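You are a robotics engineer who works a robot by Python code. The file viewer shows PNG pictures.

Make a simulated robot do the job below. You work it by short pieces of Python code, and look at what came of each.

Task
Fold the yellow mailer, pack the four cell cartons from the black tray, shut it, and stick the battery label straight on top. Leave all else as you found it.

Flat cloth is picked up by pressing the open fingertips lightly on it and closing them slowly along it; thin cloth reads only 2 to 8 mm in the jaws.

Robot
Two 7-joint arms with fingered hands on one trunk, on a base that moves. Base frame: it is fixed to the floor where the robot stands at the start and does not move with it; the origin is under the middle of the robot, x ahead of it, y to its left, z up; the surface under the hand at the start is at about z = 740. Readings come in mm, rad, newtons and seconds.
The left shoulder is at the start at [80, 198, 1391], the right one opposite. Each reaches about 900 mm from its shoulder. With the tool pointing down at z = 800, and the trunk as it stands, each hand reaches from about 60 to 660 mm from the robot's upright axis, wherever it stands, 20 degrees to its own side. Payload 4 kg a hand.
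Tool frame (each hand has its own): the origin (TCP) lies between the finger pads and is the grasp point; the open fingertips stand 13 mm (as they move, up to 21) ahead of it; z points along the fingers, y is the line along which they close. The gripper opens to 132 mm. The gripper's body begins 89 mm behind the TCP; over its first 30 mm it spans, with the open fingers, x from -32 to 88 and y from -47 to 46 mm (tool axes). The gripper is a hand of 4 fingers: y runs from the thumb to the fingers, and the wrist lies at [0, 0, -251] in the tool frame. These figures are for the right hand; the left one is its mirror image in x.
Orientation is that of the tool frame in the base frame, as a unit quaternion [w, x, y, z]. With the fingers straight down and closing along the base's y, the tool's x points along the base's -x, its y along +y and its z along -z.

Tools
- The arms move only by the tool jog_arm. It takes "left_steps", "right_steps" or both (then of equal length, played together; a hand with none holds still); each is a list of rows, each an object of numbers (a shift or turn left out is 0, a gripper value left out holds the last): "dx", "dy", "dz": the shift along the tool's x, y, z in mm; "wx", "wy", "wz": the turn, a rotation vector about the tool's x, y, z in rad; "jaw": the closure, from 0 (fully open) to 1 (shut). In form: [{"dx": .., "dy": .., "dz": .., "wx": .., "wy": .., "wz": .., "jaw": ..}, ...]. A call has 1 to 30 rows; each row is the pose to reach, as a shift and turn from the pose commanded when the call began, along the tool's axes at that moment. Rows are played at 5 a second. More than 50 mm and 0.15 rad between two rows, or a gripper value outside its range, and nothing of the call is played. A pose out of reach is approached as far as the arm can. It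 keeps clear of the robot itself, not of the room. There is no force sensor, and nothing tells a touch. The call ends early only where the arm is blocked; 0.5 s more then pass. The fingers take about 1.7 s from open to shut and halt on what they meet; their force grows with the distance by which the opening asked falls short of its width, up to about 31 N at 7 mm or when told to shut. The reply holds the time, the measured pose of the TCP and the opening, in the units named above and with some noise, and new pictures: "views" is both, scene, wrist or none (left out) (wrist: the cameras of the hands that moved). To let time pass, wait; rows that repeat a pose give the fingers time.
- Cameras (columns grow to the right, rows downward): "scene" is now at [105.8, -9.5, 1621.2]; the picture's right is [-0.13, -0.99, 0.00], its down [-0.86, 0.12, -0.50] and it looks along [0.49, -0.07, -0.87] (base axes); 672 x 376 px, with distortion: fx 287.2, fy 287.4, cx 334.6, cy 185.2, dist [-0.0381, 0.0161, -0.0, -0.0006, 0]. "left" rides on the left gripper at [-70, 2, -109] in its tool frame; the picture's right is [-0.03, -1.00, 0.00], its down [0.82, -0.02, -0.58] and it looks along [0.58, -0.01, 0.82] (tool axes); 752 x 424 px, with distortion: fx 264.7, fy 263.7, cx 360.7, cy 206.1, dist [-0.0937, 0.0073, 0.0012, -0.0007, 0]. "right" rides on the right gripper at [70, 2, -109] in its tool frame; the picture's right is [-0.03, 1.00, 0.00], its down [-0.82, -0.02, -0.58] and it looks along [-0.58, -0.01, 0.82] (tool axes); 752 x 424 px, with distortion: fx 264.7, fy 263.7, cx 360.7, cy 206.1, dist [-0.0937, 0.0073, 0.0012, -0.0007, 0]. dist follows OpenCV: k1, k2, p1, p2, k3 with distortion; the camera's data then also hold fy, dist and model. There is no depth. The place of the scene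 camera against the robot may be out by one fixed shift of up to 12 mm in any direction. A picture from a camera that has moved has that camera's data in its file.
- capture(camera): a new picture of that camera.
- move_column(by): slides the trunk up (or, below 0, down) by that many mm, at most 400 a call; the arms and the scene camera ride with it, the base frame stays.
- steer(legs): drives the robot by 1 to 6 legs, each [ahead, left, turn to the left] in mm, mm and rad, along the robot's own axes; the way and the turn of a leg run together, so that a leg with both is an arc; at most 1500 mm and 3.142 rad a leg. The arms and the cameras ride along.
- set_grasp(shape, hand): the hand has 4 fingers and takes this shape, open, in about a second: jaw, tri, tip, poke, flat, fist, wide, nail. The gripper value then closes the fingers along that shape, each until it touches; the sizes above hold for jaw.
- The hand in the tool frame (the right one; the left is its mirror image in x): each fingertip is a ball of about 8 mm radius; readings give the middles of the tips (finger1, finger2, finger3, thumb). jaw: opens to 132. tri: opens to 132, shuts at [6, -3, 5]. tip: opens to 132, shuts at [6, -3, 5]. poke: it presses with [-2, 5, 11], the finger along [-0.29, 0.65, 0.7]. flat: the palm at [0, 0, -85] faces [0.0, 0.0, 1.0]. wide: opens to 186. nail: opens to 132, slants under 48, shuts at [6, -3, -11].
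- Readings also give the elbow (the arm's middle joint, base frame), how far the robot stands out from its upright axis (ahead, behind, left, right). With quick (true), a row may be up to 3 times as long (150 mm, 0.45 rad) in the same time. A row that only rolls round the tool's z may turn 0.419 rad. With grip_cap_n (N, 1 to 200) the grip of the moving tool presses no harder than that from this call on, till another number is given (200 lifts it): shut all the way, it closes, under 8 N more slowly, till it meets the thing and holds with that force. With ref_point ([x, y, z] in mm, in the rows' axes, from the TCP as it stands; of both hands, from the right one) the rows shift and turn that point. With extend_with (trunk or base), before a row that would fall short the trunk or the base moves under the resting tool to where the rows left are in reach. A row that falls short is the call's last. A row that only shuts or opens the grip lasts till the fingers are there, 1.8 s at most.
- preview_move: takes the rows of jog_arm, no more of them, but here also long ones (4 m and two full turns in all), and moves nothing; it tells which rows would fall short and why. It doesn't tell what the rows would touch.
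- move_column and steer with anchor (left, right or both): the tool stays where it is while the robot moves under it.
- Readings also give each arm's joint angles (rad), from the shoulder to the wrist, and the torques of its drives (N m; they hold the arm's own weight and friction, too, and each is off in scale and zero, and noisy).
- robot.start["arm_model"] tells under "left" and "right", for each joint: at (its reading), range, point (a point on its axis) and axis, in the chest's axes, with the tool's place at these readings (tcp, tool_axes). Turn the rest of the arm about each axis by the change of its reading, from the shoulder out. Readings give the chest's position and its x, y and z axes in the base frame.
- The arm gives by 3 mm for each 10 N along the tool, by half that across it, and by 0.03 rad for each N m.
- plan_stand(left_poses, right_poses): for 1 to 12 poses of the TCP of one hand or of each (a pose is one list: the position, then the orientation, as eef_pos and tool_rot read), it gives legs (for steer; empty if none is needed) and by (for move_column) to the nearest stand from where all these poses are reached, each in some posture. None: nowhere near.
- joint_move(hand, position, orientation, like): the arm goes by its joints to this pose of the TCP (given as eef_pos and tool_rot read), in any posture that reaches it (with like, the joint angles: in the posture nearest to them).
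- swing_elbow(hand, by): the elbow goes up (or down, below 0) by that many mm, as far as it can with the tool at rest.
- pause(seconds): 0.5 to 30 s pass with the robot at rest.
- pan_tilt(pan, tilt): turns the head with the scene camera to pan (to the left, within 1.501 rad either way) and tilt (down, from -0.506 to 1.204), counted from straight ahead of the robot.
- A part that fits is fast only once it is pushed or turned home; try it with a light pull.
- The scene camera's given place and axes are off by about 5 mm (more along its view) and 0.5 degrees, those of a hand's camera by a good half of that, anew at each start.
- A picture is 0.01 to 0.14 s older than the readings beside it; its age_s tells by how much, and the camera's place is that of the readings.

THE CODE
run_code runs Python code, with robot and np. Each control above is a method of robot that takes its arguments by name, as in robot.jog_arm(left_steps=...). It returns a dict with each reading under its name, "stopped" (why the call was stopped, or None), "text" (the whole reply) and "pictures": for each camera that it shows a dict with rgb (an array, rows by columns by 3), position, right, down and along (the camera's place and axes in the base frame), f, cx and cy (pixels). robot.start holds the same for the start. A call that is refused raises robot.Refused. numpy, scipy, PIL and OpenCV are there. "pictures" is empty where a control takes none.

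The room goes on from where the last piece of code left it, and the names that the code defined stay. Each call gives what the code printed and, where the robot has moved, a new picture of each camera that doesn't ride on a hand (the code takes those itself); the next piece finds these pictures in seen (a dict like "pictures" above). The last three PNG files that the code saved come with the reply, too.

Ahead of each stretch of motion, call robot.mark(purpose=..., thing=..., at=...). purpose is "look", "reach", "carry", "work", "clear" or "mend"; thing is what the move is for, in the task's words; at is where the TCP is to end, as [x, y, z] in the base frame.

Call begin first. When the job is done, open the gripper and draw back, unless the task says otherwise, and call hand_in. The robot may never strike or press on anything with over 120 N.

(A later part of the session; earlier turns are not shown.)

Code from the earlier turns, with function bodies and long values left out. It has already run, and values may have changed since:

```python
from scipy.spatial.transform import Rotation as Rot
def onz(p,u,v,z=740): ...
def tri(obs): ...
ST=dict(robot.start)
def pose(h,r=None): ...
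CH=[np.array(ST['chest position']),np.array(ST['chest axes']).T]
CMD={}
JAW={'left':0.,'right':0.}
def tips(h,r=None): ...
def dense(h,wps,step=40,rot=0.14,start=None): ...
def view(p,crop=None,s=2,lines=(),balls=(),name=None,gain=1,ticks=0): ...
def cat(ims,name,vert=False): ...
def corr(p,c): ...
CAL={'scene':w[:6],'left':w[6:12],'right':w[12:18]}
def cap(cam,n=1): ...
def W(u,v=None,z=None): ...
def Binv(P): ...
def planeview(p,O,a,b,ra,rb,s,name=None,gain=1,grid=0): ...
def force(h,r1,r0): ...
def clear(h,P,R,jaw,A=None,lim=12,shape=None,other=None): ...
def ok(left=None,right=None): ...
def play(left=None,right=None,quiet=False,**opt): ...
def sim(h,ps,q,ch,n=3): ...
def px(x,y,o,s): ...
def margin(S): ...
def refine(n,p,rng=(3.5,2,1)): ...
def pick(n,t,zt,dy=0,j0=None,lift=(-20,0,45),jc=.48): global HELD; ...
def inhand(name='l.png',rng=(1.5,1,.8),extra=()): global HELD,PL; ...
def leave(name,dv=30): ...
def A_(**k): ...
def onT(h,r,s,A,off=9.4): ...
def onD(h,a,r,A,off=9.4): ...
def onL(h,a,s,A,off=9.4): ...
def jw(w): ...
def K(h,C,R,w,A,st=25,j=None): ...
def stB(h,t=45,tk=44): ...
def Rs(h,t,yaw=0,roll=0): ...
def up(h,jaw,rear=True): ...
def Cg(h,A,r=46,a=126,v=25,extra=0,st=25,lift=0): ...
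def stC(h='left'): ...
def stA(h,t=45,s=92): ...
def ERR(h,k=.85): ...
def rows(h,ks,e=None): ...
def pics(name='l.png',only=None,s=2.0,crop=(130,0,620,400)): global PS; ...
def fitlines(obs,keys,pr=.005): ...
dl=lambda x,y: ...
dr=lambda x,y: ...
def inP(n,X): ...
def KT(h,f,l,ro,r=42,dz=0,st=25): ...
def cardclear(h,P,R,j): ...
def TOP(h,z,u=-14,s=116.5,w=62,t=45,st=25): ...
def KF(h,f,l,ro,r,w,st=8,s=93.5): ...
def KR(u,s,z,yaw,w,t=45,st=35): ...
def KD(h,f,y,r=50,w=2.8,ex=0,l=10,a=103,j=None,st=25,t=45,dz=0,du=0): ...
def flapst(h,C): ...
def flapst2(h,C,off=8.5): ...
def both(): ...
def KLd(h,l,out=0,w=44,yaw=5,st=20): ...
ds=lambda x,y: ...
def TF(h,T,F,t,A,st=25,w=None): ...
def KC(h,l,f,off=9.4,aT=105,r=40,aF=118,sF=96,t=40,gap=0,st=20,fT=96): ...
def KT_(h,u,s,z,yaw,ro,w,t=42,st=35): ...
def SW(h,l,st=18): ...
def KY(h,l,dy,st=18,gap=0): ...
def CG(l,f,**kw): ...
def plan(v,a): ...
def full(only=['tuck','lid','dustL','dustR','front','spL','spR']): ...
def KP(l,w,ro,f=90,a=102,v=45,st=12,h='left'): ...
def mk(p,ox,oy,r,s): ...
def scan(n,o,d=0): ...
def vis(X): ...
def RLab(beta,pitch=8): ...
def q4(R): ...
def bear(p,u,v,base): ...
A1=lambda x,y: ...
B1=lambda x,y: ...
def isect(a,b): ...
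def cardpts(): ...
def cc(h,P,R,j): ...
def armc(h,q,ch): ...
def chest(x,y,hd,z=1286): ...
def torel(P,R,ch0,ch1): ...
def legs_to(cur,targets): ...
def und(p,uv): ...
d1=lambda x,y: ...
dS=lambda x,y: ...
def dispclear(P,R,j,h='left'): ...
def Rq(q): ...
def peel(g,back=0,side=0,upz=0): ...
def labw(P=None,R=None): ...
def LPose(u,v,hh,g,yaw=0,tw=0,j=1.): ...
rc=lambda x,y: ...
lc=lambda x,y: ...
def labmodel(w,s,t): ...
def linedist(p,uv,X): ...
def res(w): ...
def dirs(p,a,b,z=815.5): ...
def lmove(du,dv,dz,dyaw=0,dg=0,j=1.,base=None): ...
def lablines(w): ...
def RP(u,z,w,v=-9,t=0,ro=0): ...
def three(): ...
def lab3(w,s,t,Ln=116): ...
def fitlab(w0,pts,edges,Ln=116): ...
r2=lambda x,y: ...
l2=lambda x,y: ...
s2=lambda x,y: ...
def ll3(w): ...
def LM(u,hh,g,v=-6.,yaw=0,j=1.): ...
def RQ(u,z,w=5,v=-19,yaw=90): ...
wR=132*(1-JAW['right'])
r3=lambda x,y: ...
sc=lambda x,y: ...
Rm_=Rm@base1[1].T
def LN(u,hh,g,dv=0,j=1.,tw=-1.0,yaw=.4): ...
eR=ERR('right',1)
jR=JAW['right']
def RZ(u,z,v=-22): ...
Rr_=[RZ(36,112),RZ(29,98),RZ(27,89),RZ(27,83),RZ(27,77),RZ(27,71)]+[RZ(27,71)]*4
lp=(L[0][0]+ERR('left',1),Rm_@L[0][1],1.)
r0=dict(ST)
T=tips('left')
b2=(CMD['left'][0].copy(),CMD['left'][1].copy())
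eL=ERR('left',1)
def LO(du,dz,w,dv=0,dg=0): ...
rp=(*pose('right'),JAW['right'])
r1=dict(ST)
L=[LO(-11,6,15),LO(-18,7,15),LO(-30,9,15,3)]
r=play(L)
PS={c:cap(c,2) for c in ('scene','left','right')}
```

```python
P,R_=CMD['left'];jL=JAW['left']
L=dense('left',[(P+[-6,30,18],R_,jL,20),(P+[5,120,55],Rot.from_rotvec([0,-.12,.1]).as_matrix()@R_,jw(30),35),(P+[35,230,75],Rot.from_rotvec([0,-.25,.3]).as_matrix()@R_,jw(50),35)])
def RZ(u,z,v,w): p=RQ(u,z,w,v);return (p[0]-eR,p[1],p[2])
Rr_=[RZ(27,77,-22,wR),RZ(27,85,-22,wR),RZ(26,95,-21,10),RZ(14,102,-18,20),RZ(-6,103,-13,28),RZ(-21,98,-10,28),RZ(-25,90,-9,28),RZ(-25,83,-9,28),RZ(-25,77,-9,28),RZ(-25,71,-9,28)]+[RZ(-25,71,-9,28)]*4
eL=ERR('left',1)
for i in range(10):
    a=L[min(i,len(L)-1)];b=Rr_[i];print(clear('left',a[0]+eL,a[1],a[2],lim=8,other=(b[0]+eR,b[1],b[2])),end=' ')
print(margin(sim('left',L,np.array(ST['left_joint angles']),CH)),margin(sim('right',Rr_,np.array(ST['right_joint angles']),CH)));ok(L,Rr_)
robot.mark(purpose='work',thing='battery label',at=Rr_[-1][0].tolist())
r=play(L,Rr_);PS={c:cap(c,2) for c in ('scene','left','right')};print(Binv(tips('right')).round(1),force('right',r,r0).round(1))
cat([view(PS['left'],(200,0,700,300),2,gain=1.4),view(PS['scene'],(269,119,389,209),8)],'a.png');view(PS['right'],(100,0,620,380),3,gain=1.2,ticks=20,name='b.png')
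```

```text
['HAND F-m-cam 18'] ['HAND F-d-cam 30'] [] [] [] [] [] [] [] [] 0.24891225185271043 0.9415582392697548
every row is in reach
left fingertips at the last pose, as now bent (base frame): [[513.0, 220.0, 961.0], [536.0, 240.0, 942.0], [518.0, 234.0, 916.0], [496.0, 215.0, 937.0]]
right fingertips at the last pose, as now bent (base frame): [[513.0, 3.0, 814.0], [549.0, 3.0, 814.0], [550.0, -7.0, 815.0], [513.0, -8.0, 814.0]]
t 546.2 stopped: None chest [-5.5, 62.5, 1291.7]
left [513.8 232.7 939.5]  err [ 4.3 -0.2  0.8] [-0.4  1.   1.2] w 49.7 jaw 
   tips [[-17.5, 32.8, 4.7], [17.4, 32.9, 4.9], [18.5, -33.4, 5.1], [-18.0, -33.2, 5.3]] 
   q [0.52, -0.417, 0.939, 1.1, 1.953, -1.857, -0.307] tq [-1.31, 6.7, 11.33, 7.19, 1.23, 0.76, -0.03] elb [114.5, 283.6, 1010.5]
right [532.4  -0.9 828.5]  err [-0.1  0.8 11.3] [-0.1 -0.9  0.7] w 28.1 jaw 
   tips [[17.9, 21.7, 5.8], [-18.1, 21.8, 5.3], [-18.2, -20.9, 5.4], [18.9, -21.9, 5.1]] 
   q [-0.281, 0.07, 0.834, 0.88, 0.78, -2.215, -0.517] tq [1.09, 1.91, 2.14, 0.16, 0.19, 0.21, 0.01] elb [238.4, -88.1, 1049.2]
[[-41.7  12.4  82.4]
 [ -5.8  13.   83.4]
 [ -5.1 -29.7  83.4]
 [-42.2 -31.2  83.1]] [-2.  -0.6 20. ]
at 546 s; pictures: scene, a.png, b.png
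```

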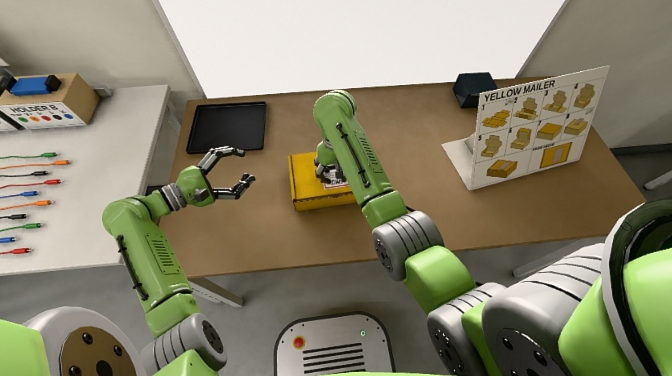

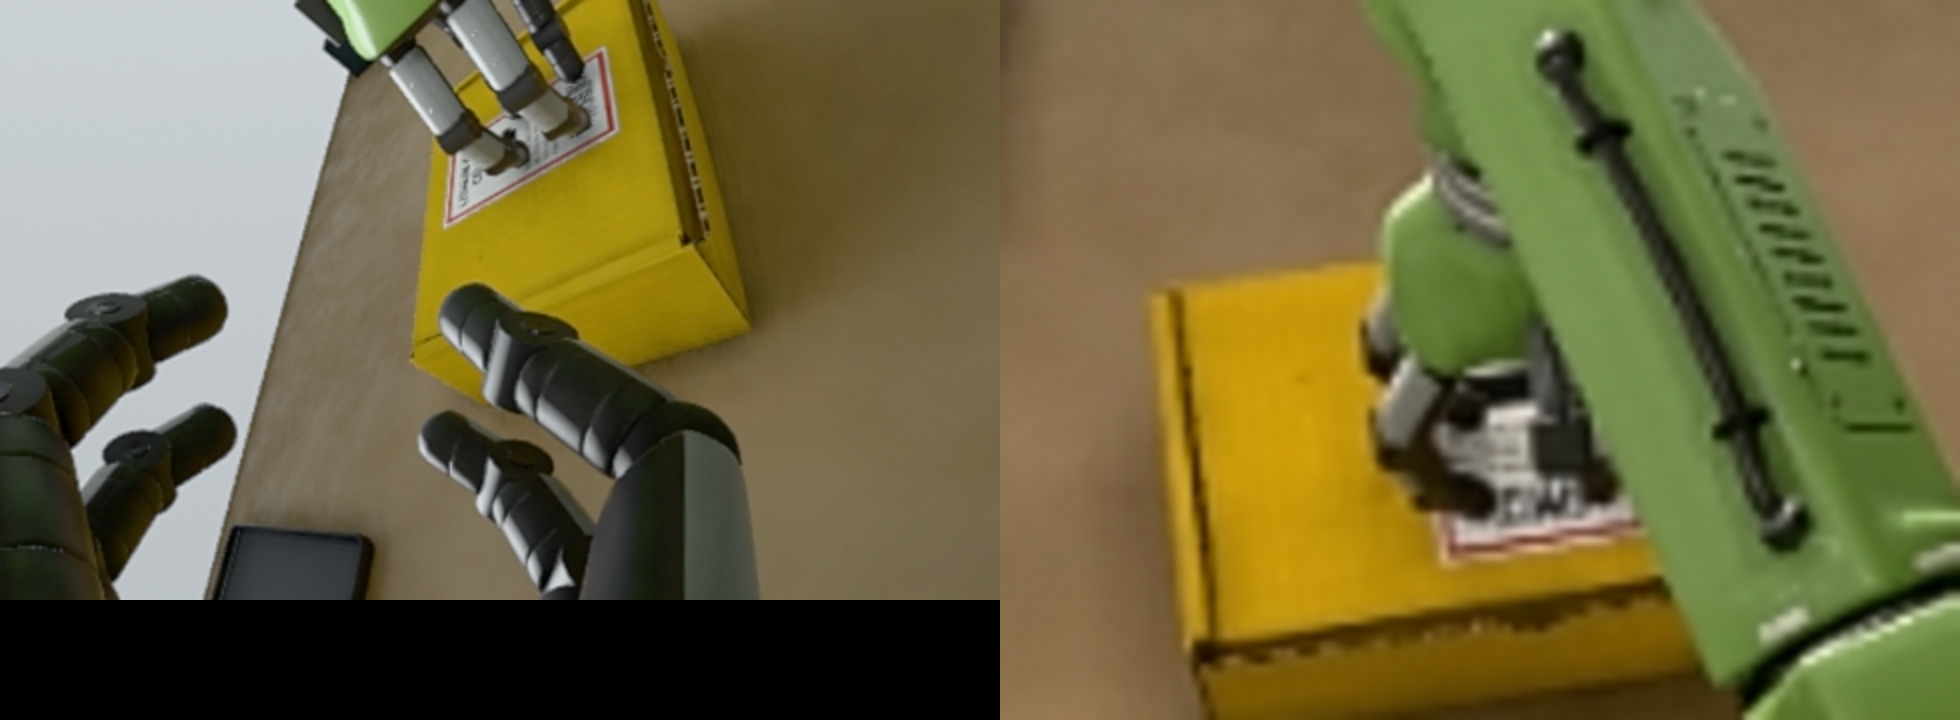

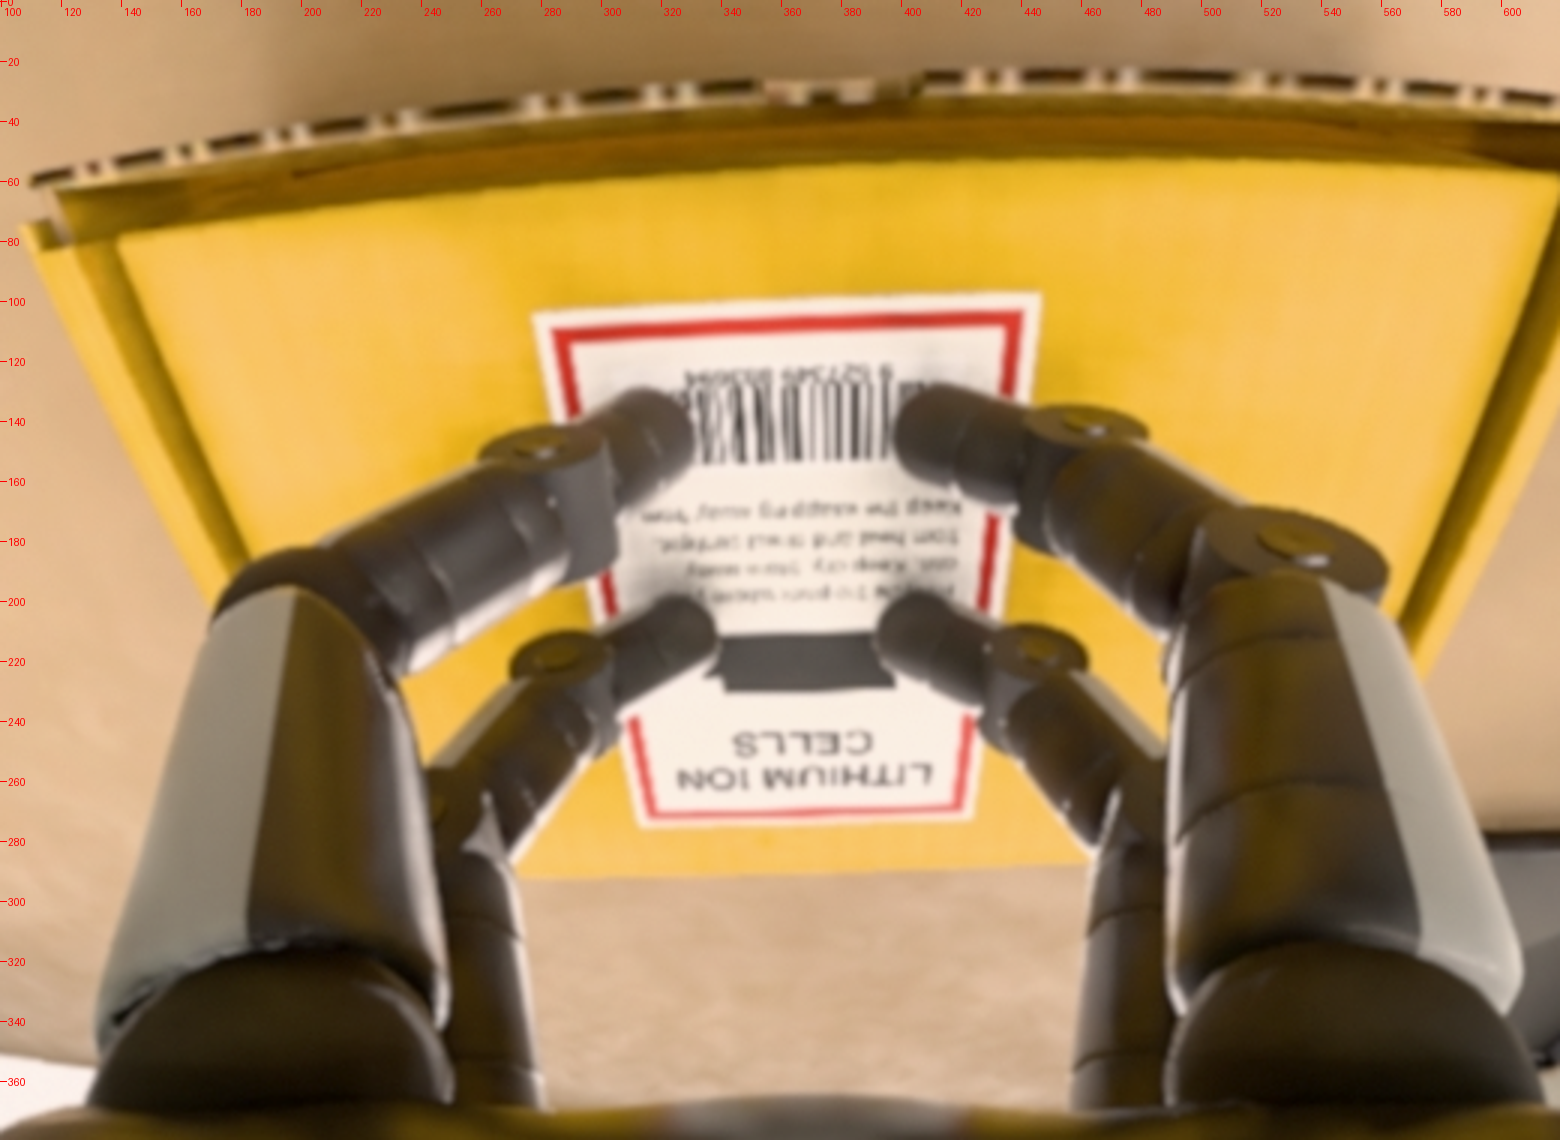

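```python
jR=JAW['right']
def RZ(u,z,v=-9): p=RQ(u,z,28,v);return (p[0]-eR,p[1],jR)
Rr_=[RZ(-25,78),RZ(-25,87),RZ(-19,97),RZ(-2,101),RZ(14,97),RZ(19,89),RZ(19,83),RZ(19,77),RZ(19,71)]+[RZ(19,71)]*4;ok(None,Rr_)
robot.mark(purpose='work',thing='battery label',at=Rr_[-1][0].tolist())
r=play(None,Rr_,quiet=True);print(Binv(tips('right')).round(1),force('right',r,r0).round(1))
R_=CMD['right'][1]
out=[RZ(19,80),RZ(19,92),RZ(17,112,-12)]
out+=dense('right',[(W(-15,-60,175),R_,jw(55),35),(W(-70,-200,215),R_,jw(90),40)],start=out[-1])
S=sim('right',out,np.array(ST['right_joint angles']),CH);print(margin(S),S[-1].round(2),[cc('right',*p) for p in out[-2:]],armc('right',S[-1,:7],CH));ok(None,out)
robot.mark(purpose='clear',thing='yellow mailer',at=out[-1][0].tolist())
r=play(None,out[:6],quiet=True);PE=cap('right',2);r=play(None,out[6:]);PS={c:cap(c,4) for c in ('scene','left','right')}
cat([view(PS['left'],(300,0,620,260),3,gain=1.4),view(PS['scene'],(275,135,395,225),8.5)],'a.png');view(PE,(100,0,700,380),2.6,gain=1.1,name='b.png')
```

```text
every row is in reach
right fingertips at the last pose, as now bent (base frame): [[557.0, 21.0, 811.0], [593.0, 20.0, 812.0], [594.0, -22.0, 812.0], [557.0, -23.0, 812.0]]
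[[  4.8  15.8  82.3]
 [ 41.5  15.4  82.9]
 [ 41.1 -29.3  83.4]
 [  4.7 -28.7  82.3]] [-1.7 -0.6 17.4]
0.4845607904272369 [ 0.15 -0.25  1.43  0.85  1.23 -2.78 -0.49  0.  ] ['card T-m 190 table T-d 192', 'card T-m 162 table T-d 202'] (256, array([ 202., -152., 1100.]))
every row is in reach
right fingertips at the last pose, as now bent (base frame): [[471.0, -171.0, 951.0], [507.0, -170.0, 951.0], [508.0, -215.0, 951.0], [471.0, -215.0, 951.0]]
t 552.3 stopped: None chest [-2.4, 60.6, 1291.2]
right [ 490.  -192.1  955.8]  err [2.6 0.1 0.8] [-0.   0.2  0.6] w 85.9 jaw 
   tips [[18.8, 51.7, 5.8], [-18.2, 51.5, 4.7], [-18.3, -52.1, 4.4], [18.8, -53.0, 5.0]] 
   q [0.147, -0.262, 1.468, 0.831, 1.222, -2.784, -0.506] tq [0.78, 6.56, 9.23, 7.49, 0.2, -0.05, 0.03] elb [205.6, -150.6, 1103.4]
at 552 s; pictures: scene, a.png, b.png
```

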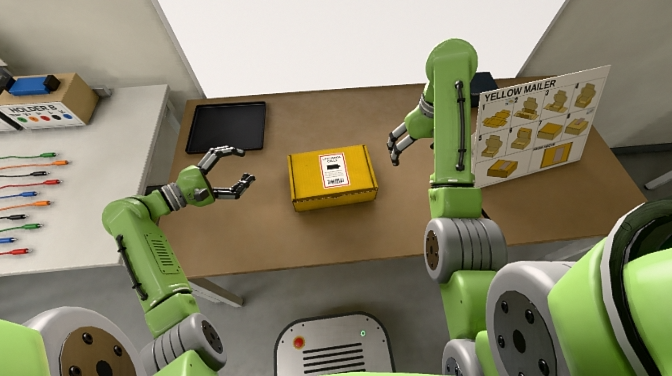

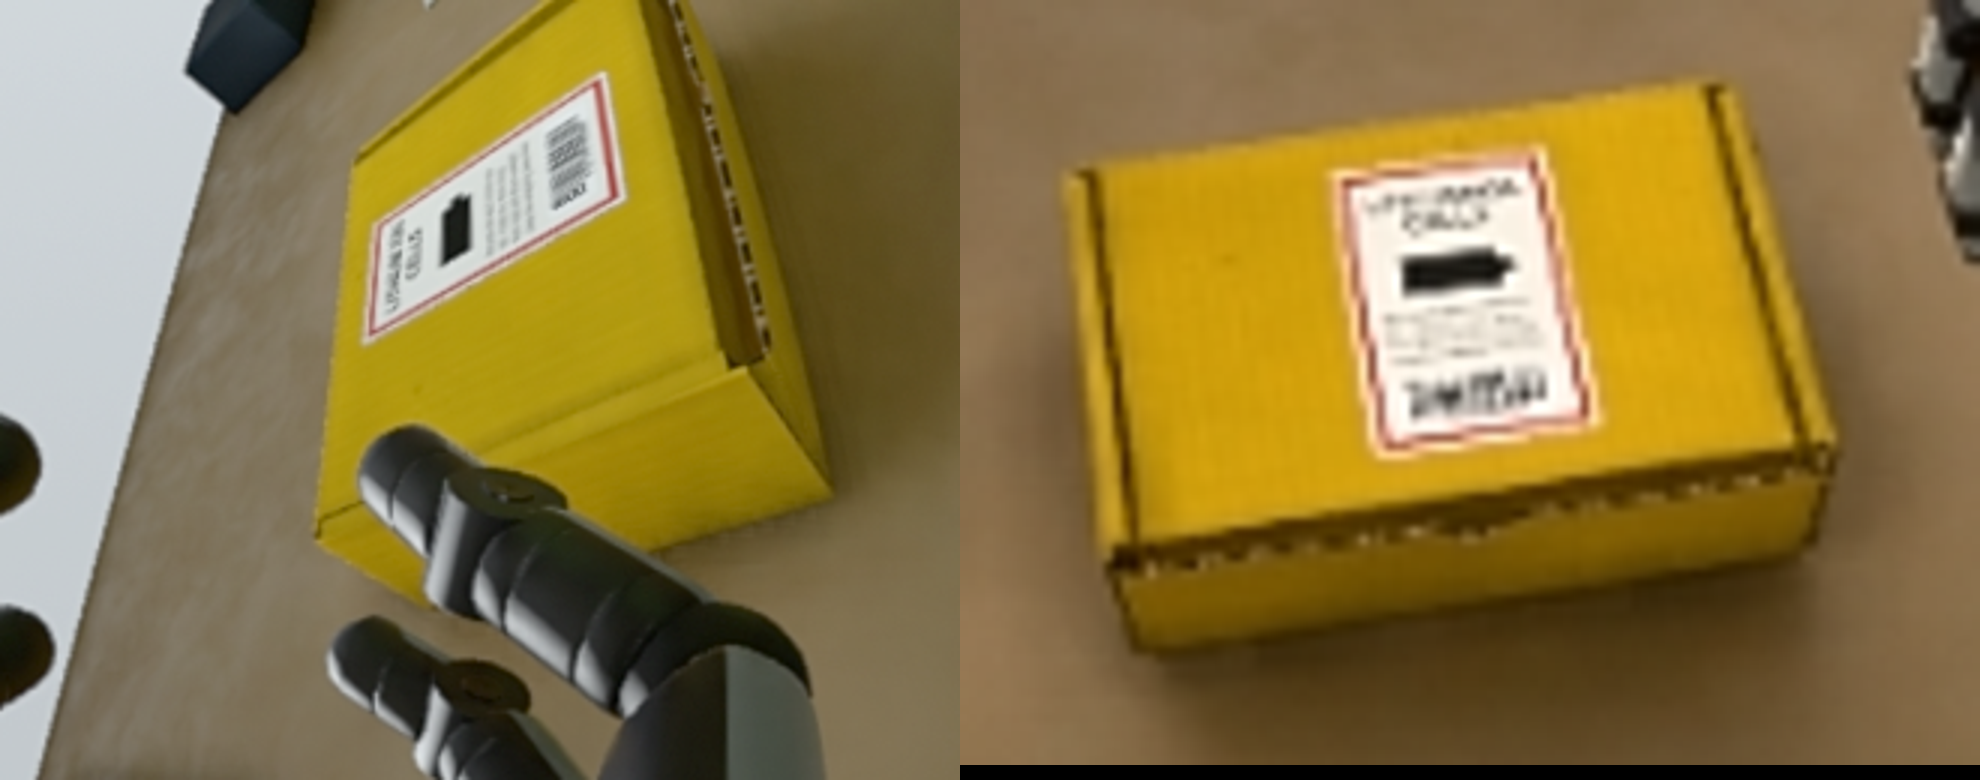

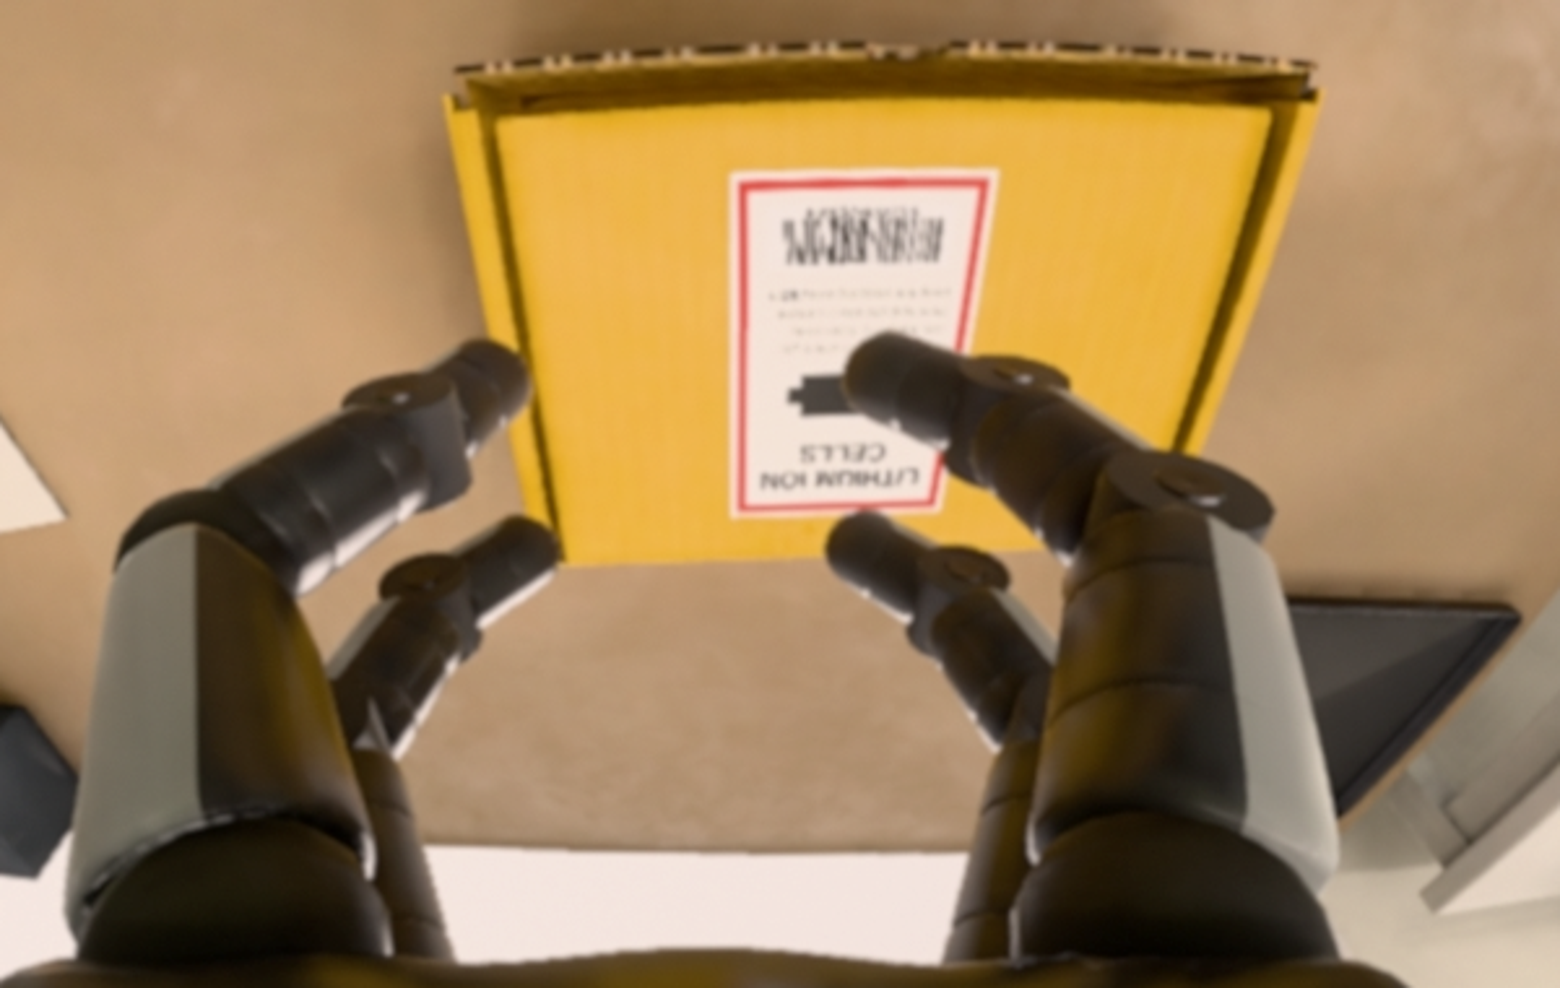

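```python
re_=lambda x,y:px(x,y,(100,0),2.6);sF=lambda x,y:px(x-960,y,(275,135),8.5);lF=lambda x,y:px(x,y,(300,0),3)
def ang(a,b): d=b-a;return round((np.degrees(np.arctan2(d[1],d[0]))+45)%90-45,1)
for nm,p,f,lab,lid in (('right',PE,re_,[(999,168),(731,173),(731,517),(941,512)],[(1271,110),(497,120),(567,565)]),('scene',PS['scene'],sF,[(1378,459),(1600,428),(1545,146),(1331,172)],[(1140,545),(1793,446),(1706,88),(1100,170)])):
    A4=[onz(p,*f(*q),815.5) for q in lab];B4=[onz(p,*f(*q),815.5) for q in lid]
    print(nm,'label edges',[ang(A4[i],A4[(i+1)%4]) for i in range(4)],'lid edges',[ang(B4[i],B4[i+1]) for i in range(len(B4)-1)],'label centre',np.mean(A4,0).round(0),'lid centre',((B4[0]+B4[2])/2).round(0))
for nm,ob in dict(lidNL=[(PE,*re_(1271,110)),(PS['left'],*lF(724,349))],wallNL=[(PE,*re_(1323,91)),(PS['left'],*lF(745,367))],frontTopL=[(PE,*re_(1316,64)),(PS['left'],*lF(771,354))],labNL=[(PE,*re_(999,168)),(PS['left'],*lF(628,202))],labNR=[(PE,*re_(731,173)),(PS['left'],*lF(606,71))],labFL=[(PE,*re_(941,512)),(PS['left'],*lF(362,346))]).items():
    X,e=tri(ob);print(nm,X.round(1),np.round(e,1))
S0_=robot.start['pictures']['scene']
cat([planeview(corr(S0_,CAL['scene']),[0,0,740],[0,-1,0],[1,0,0],(-560,1000),(280,1100),1.2,gain=1.2),planeview(PS['scene'],[0,0,740],[0,-1,0],[1,0,0],(-560,1000),(280,1100),1.2,gain=1.2)],'a.png',True)
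```

```text
right label edges [np.float64(2.5), np.float64(2.1), np.float64(1.9), np.float64(3.1)] lid edges [np.float64(2.8), np.float64(2.1)] label centre [555.  -2. 816.] lid centre [556.   5. 816.]
scene label edges [np.float64(2.2), np.float64(1.2), np.float64(1.7), np.float64(2.3)] lid edges [np.float64(2.9), np.float64(1.3), np.float64(2.7)] label centre [556.  -2. 816.] lid centre [553.   7. 816.]
lidNL [475.2 112.8 810.3] [0.2 0.2]
wallNL [468.9 124.7 814.3] [0.3 0.3]
frontTopL [462.6 121.7 812.1] [0.7 0.7]
labNL [497.9  35.  809.4] [0.6 0.6]
labNR [500.9 -41.8 810.2] [0.3 0.3]
labFL [612.4  39.2 814.4] [0.5 0.5]
at 552 s; pictures: a.png
```

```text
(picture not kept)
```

```python
from PIL import Image
for cam in ("scene","left","right"):
    r = robot.capture(camera=cam)
    p = r["pictures"][cam]
    im = Image.fromarray(np.asarray(p["rgb"]).astype(np.uint8))
    im = im.resize((im.width*2, im.height*2), Image.LANCZOS)
    im.save(f"final_{cam}.png")
print(r["text"][:1200])
```

```text
taken
at 552 s; pictures: final_scene.png, final_left.png, final_right.png
```

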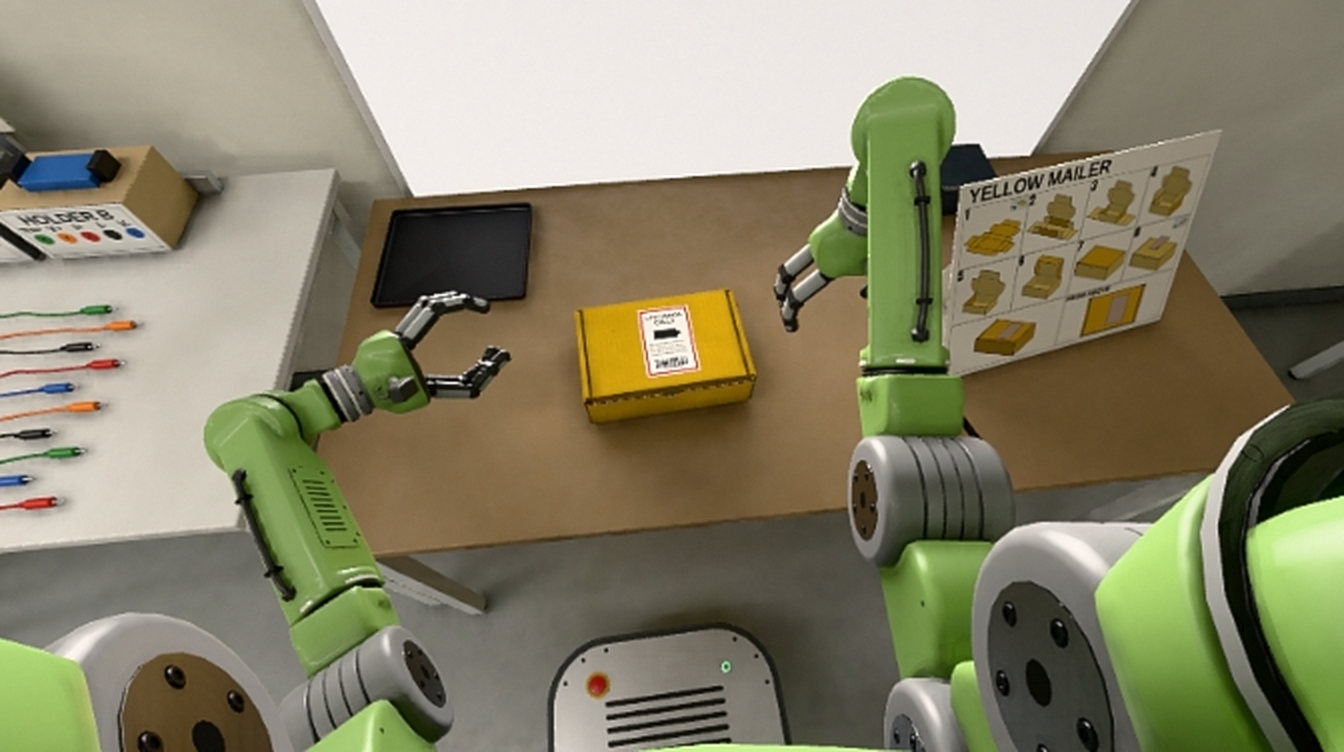

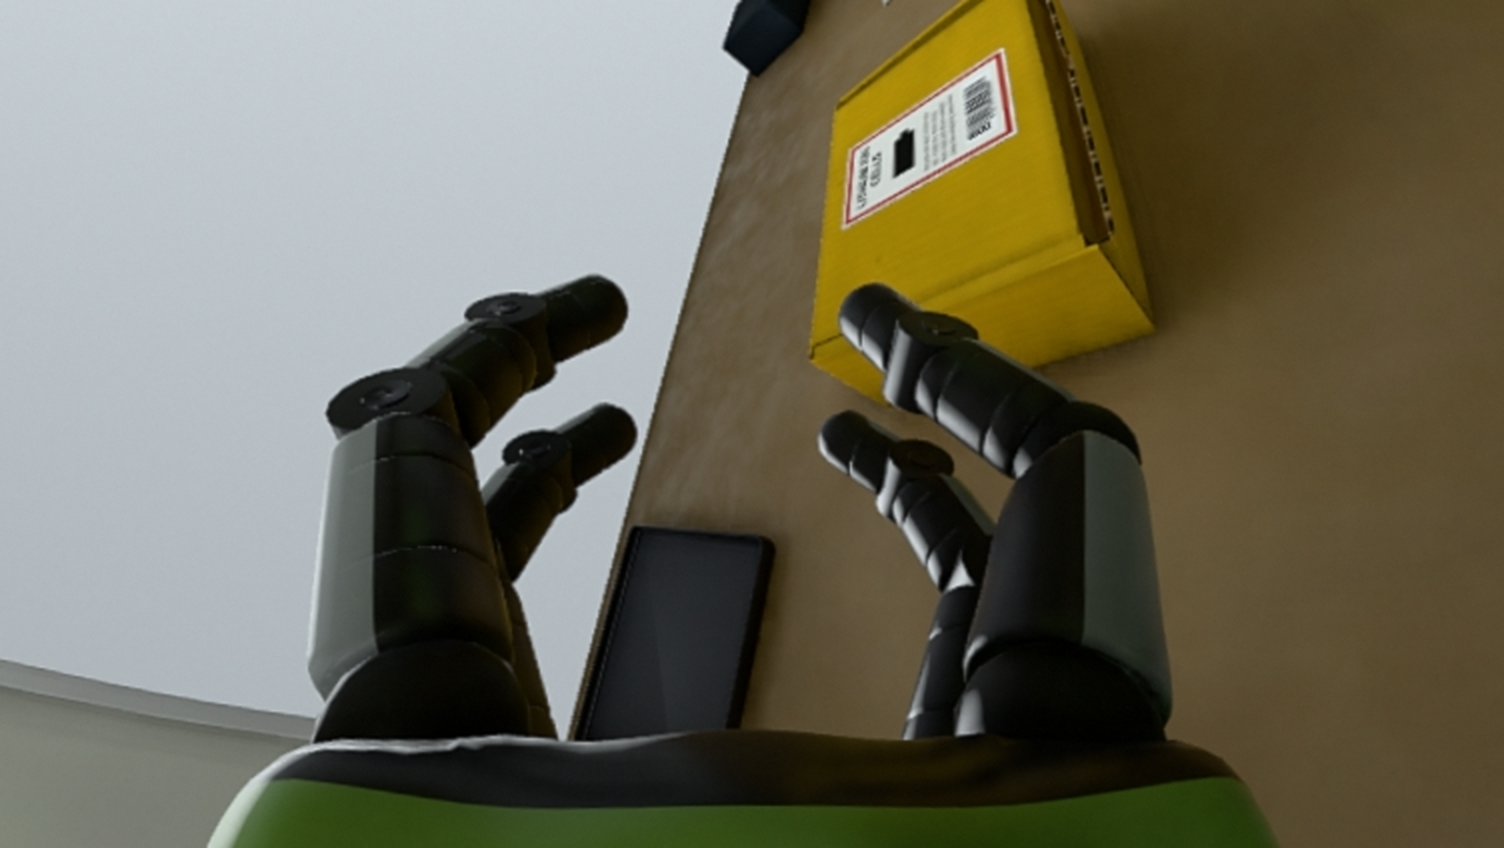

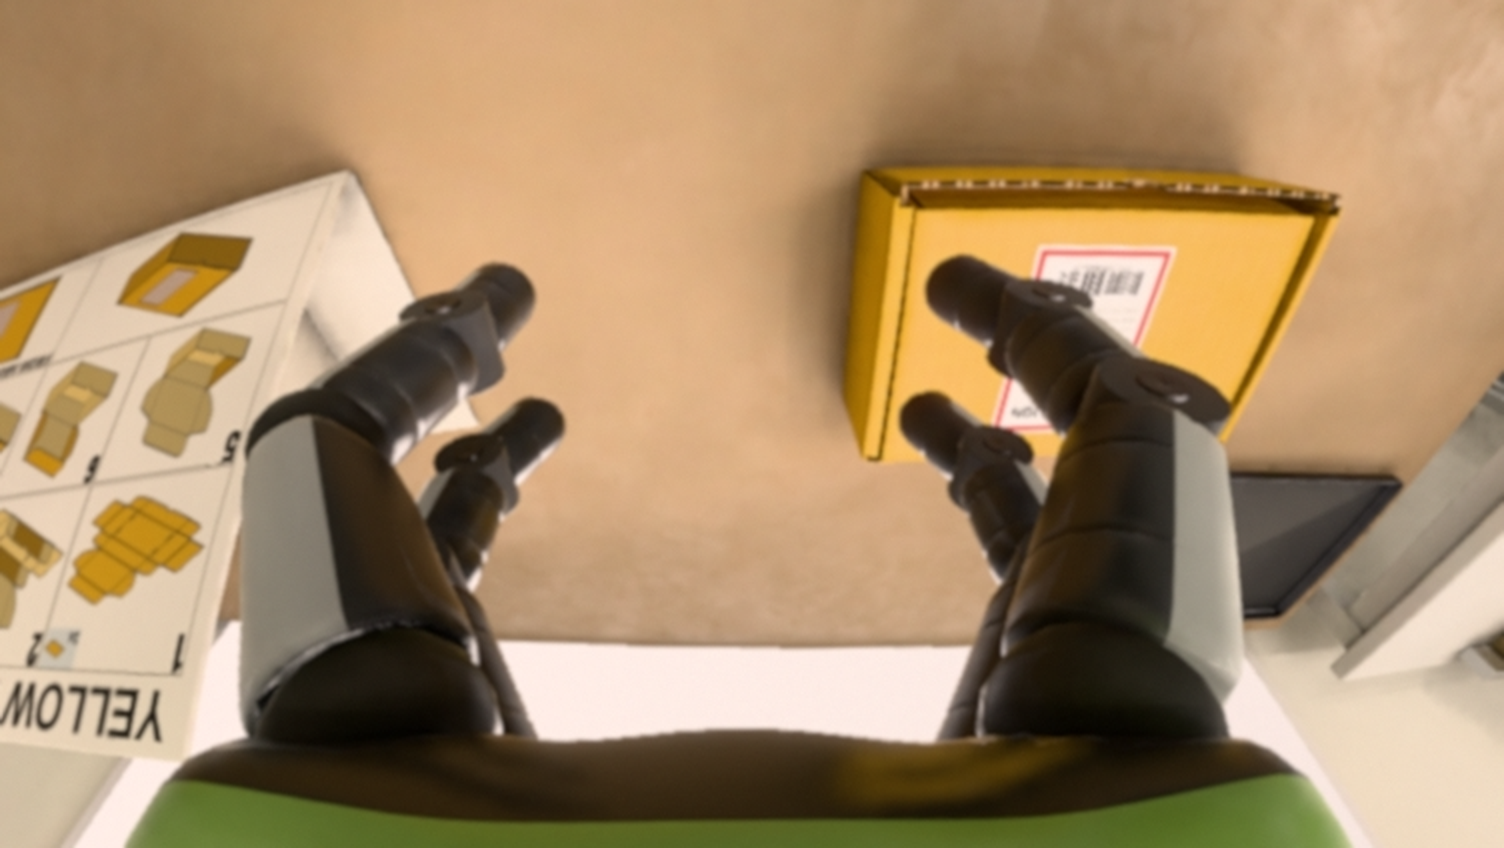

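Request:
hand_in()

```text
Handed in.
```

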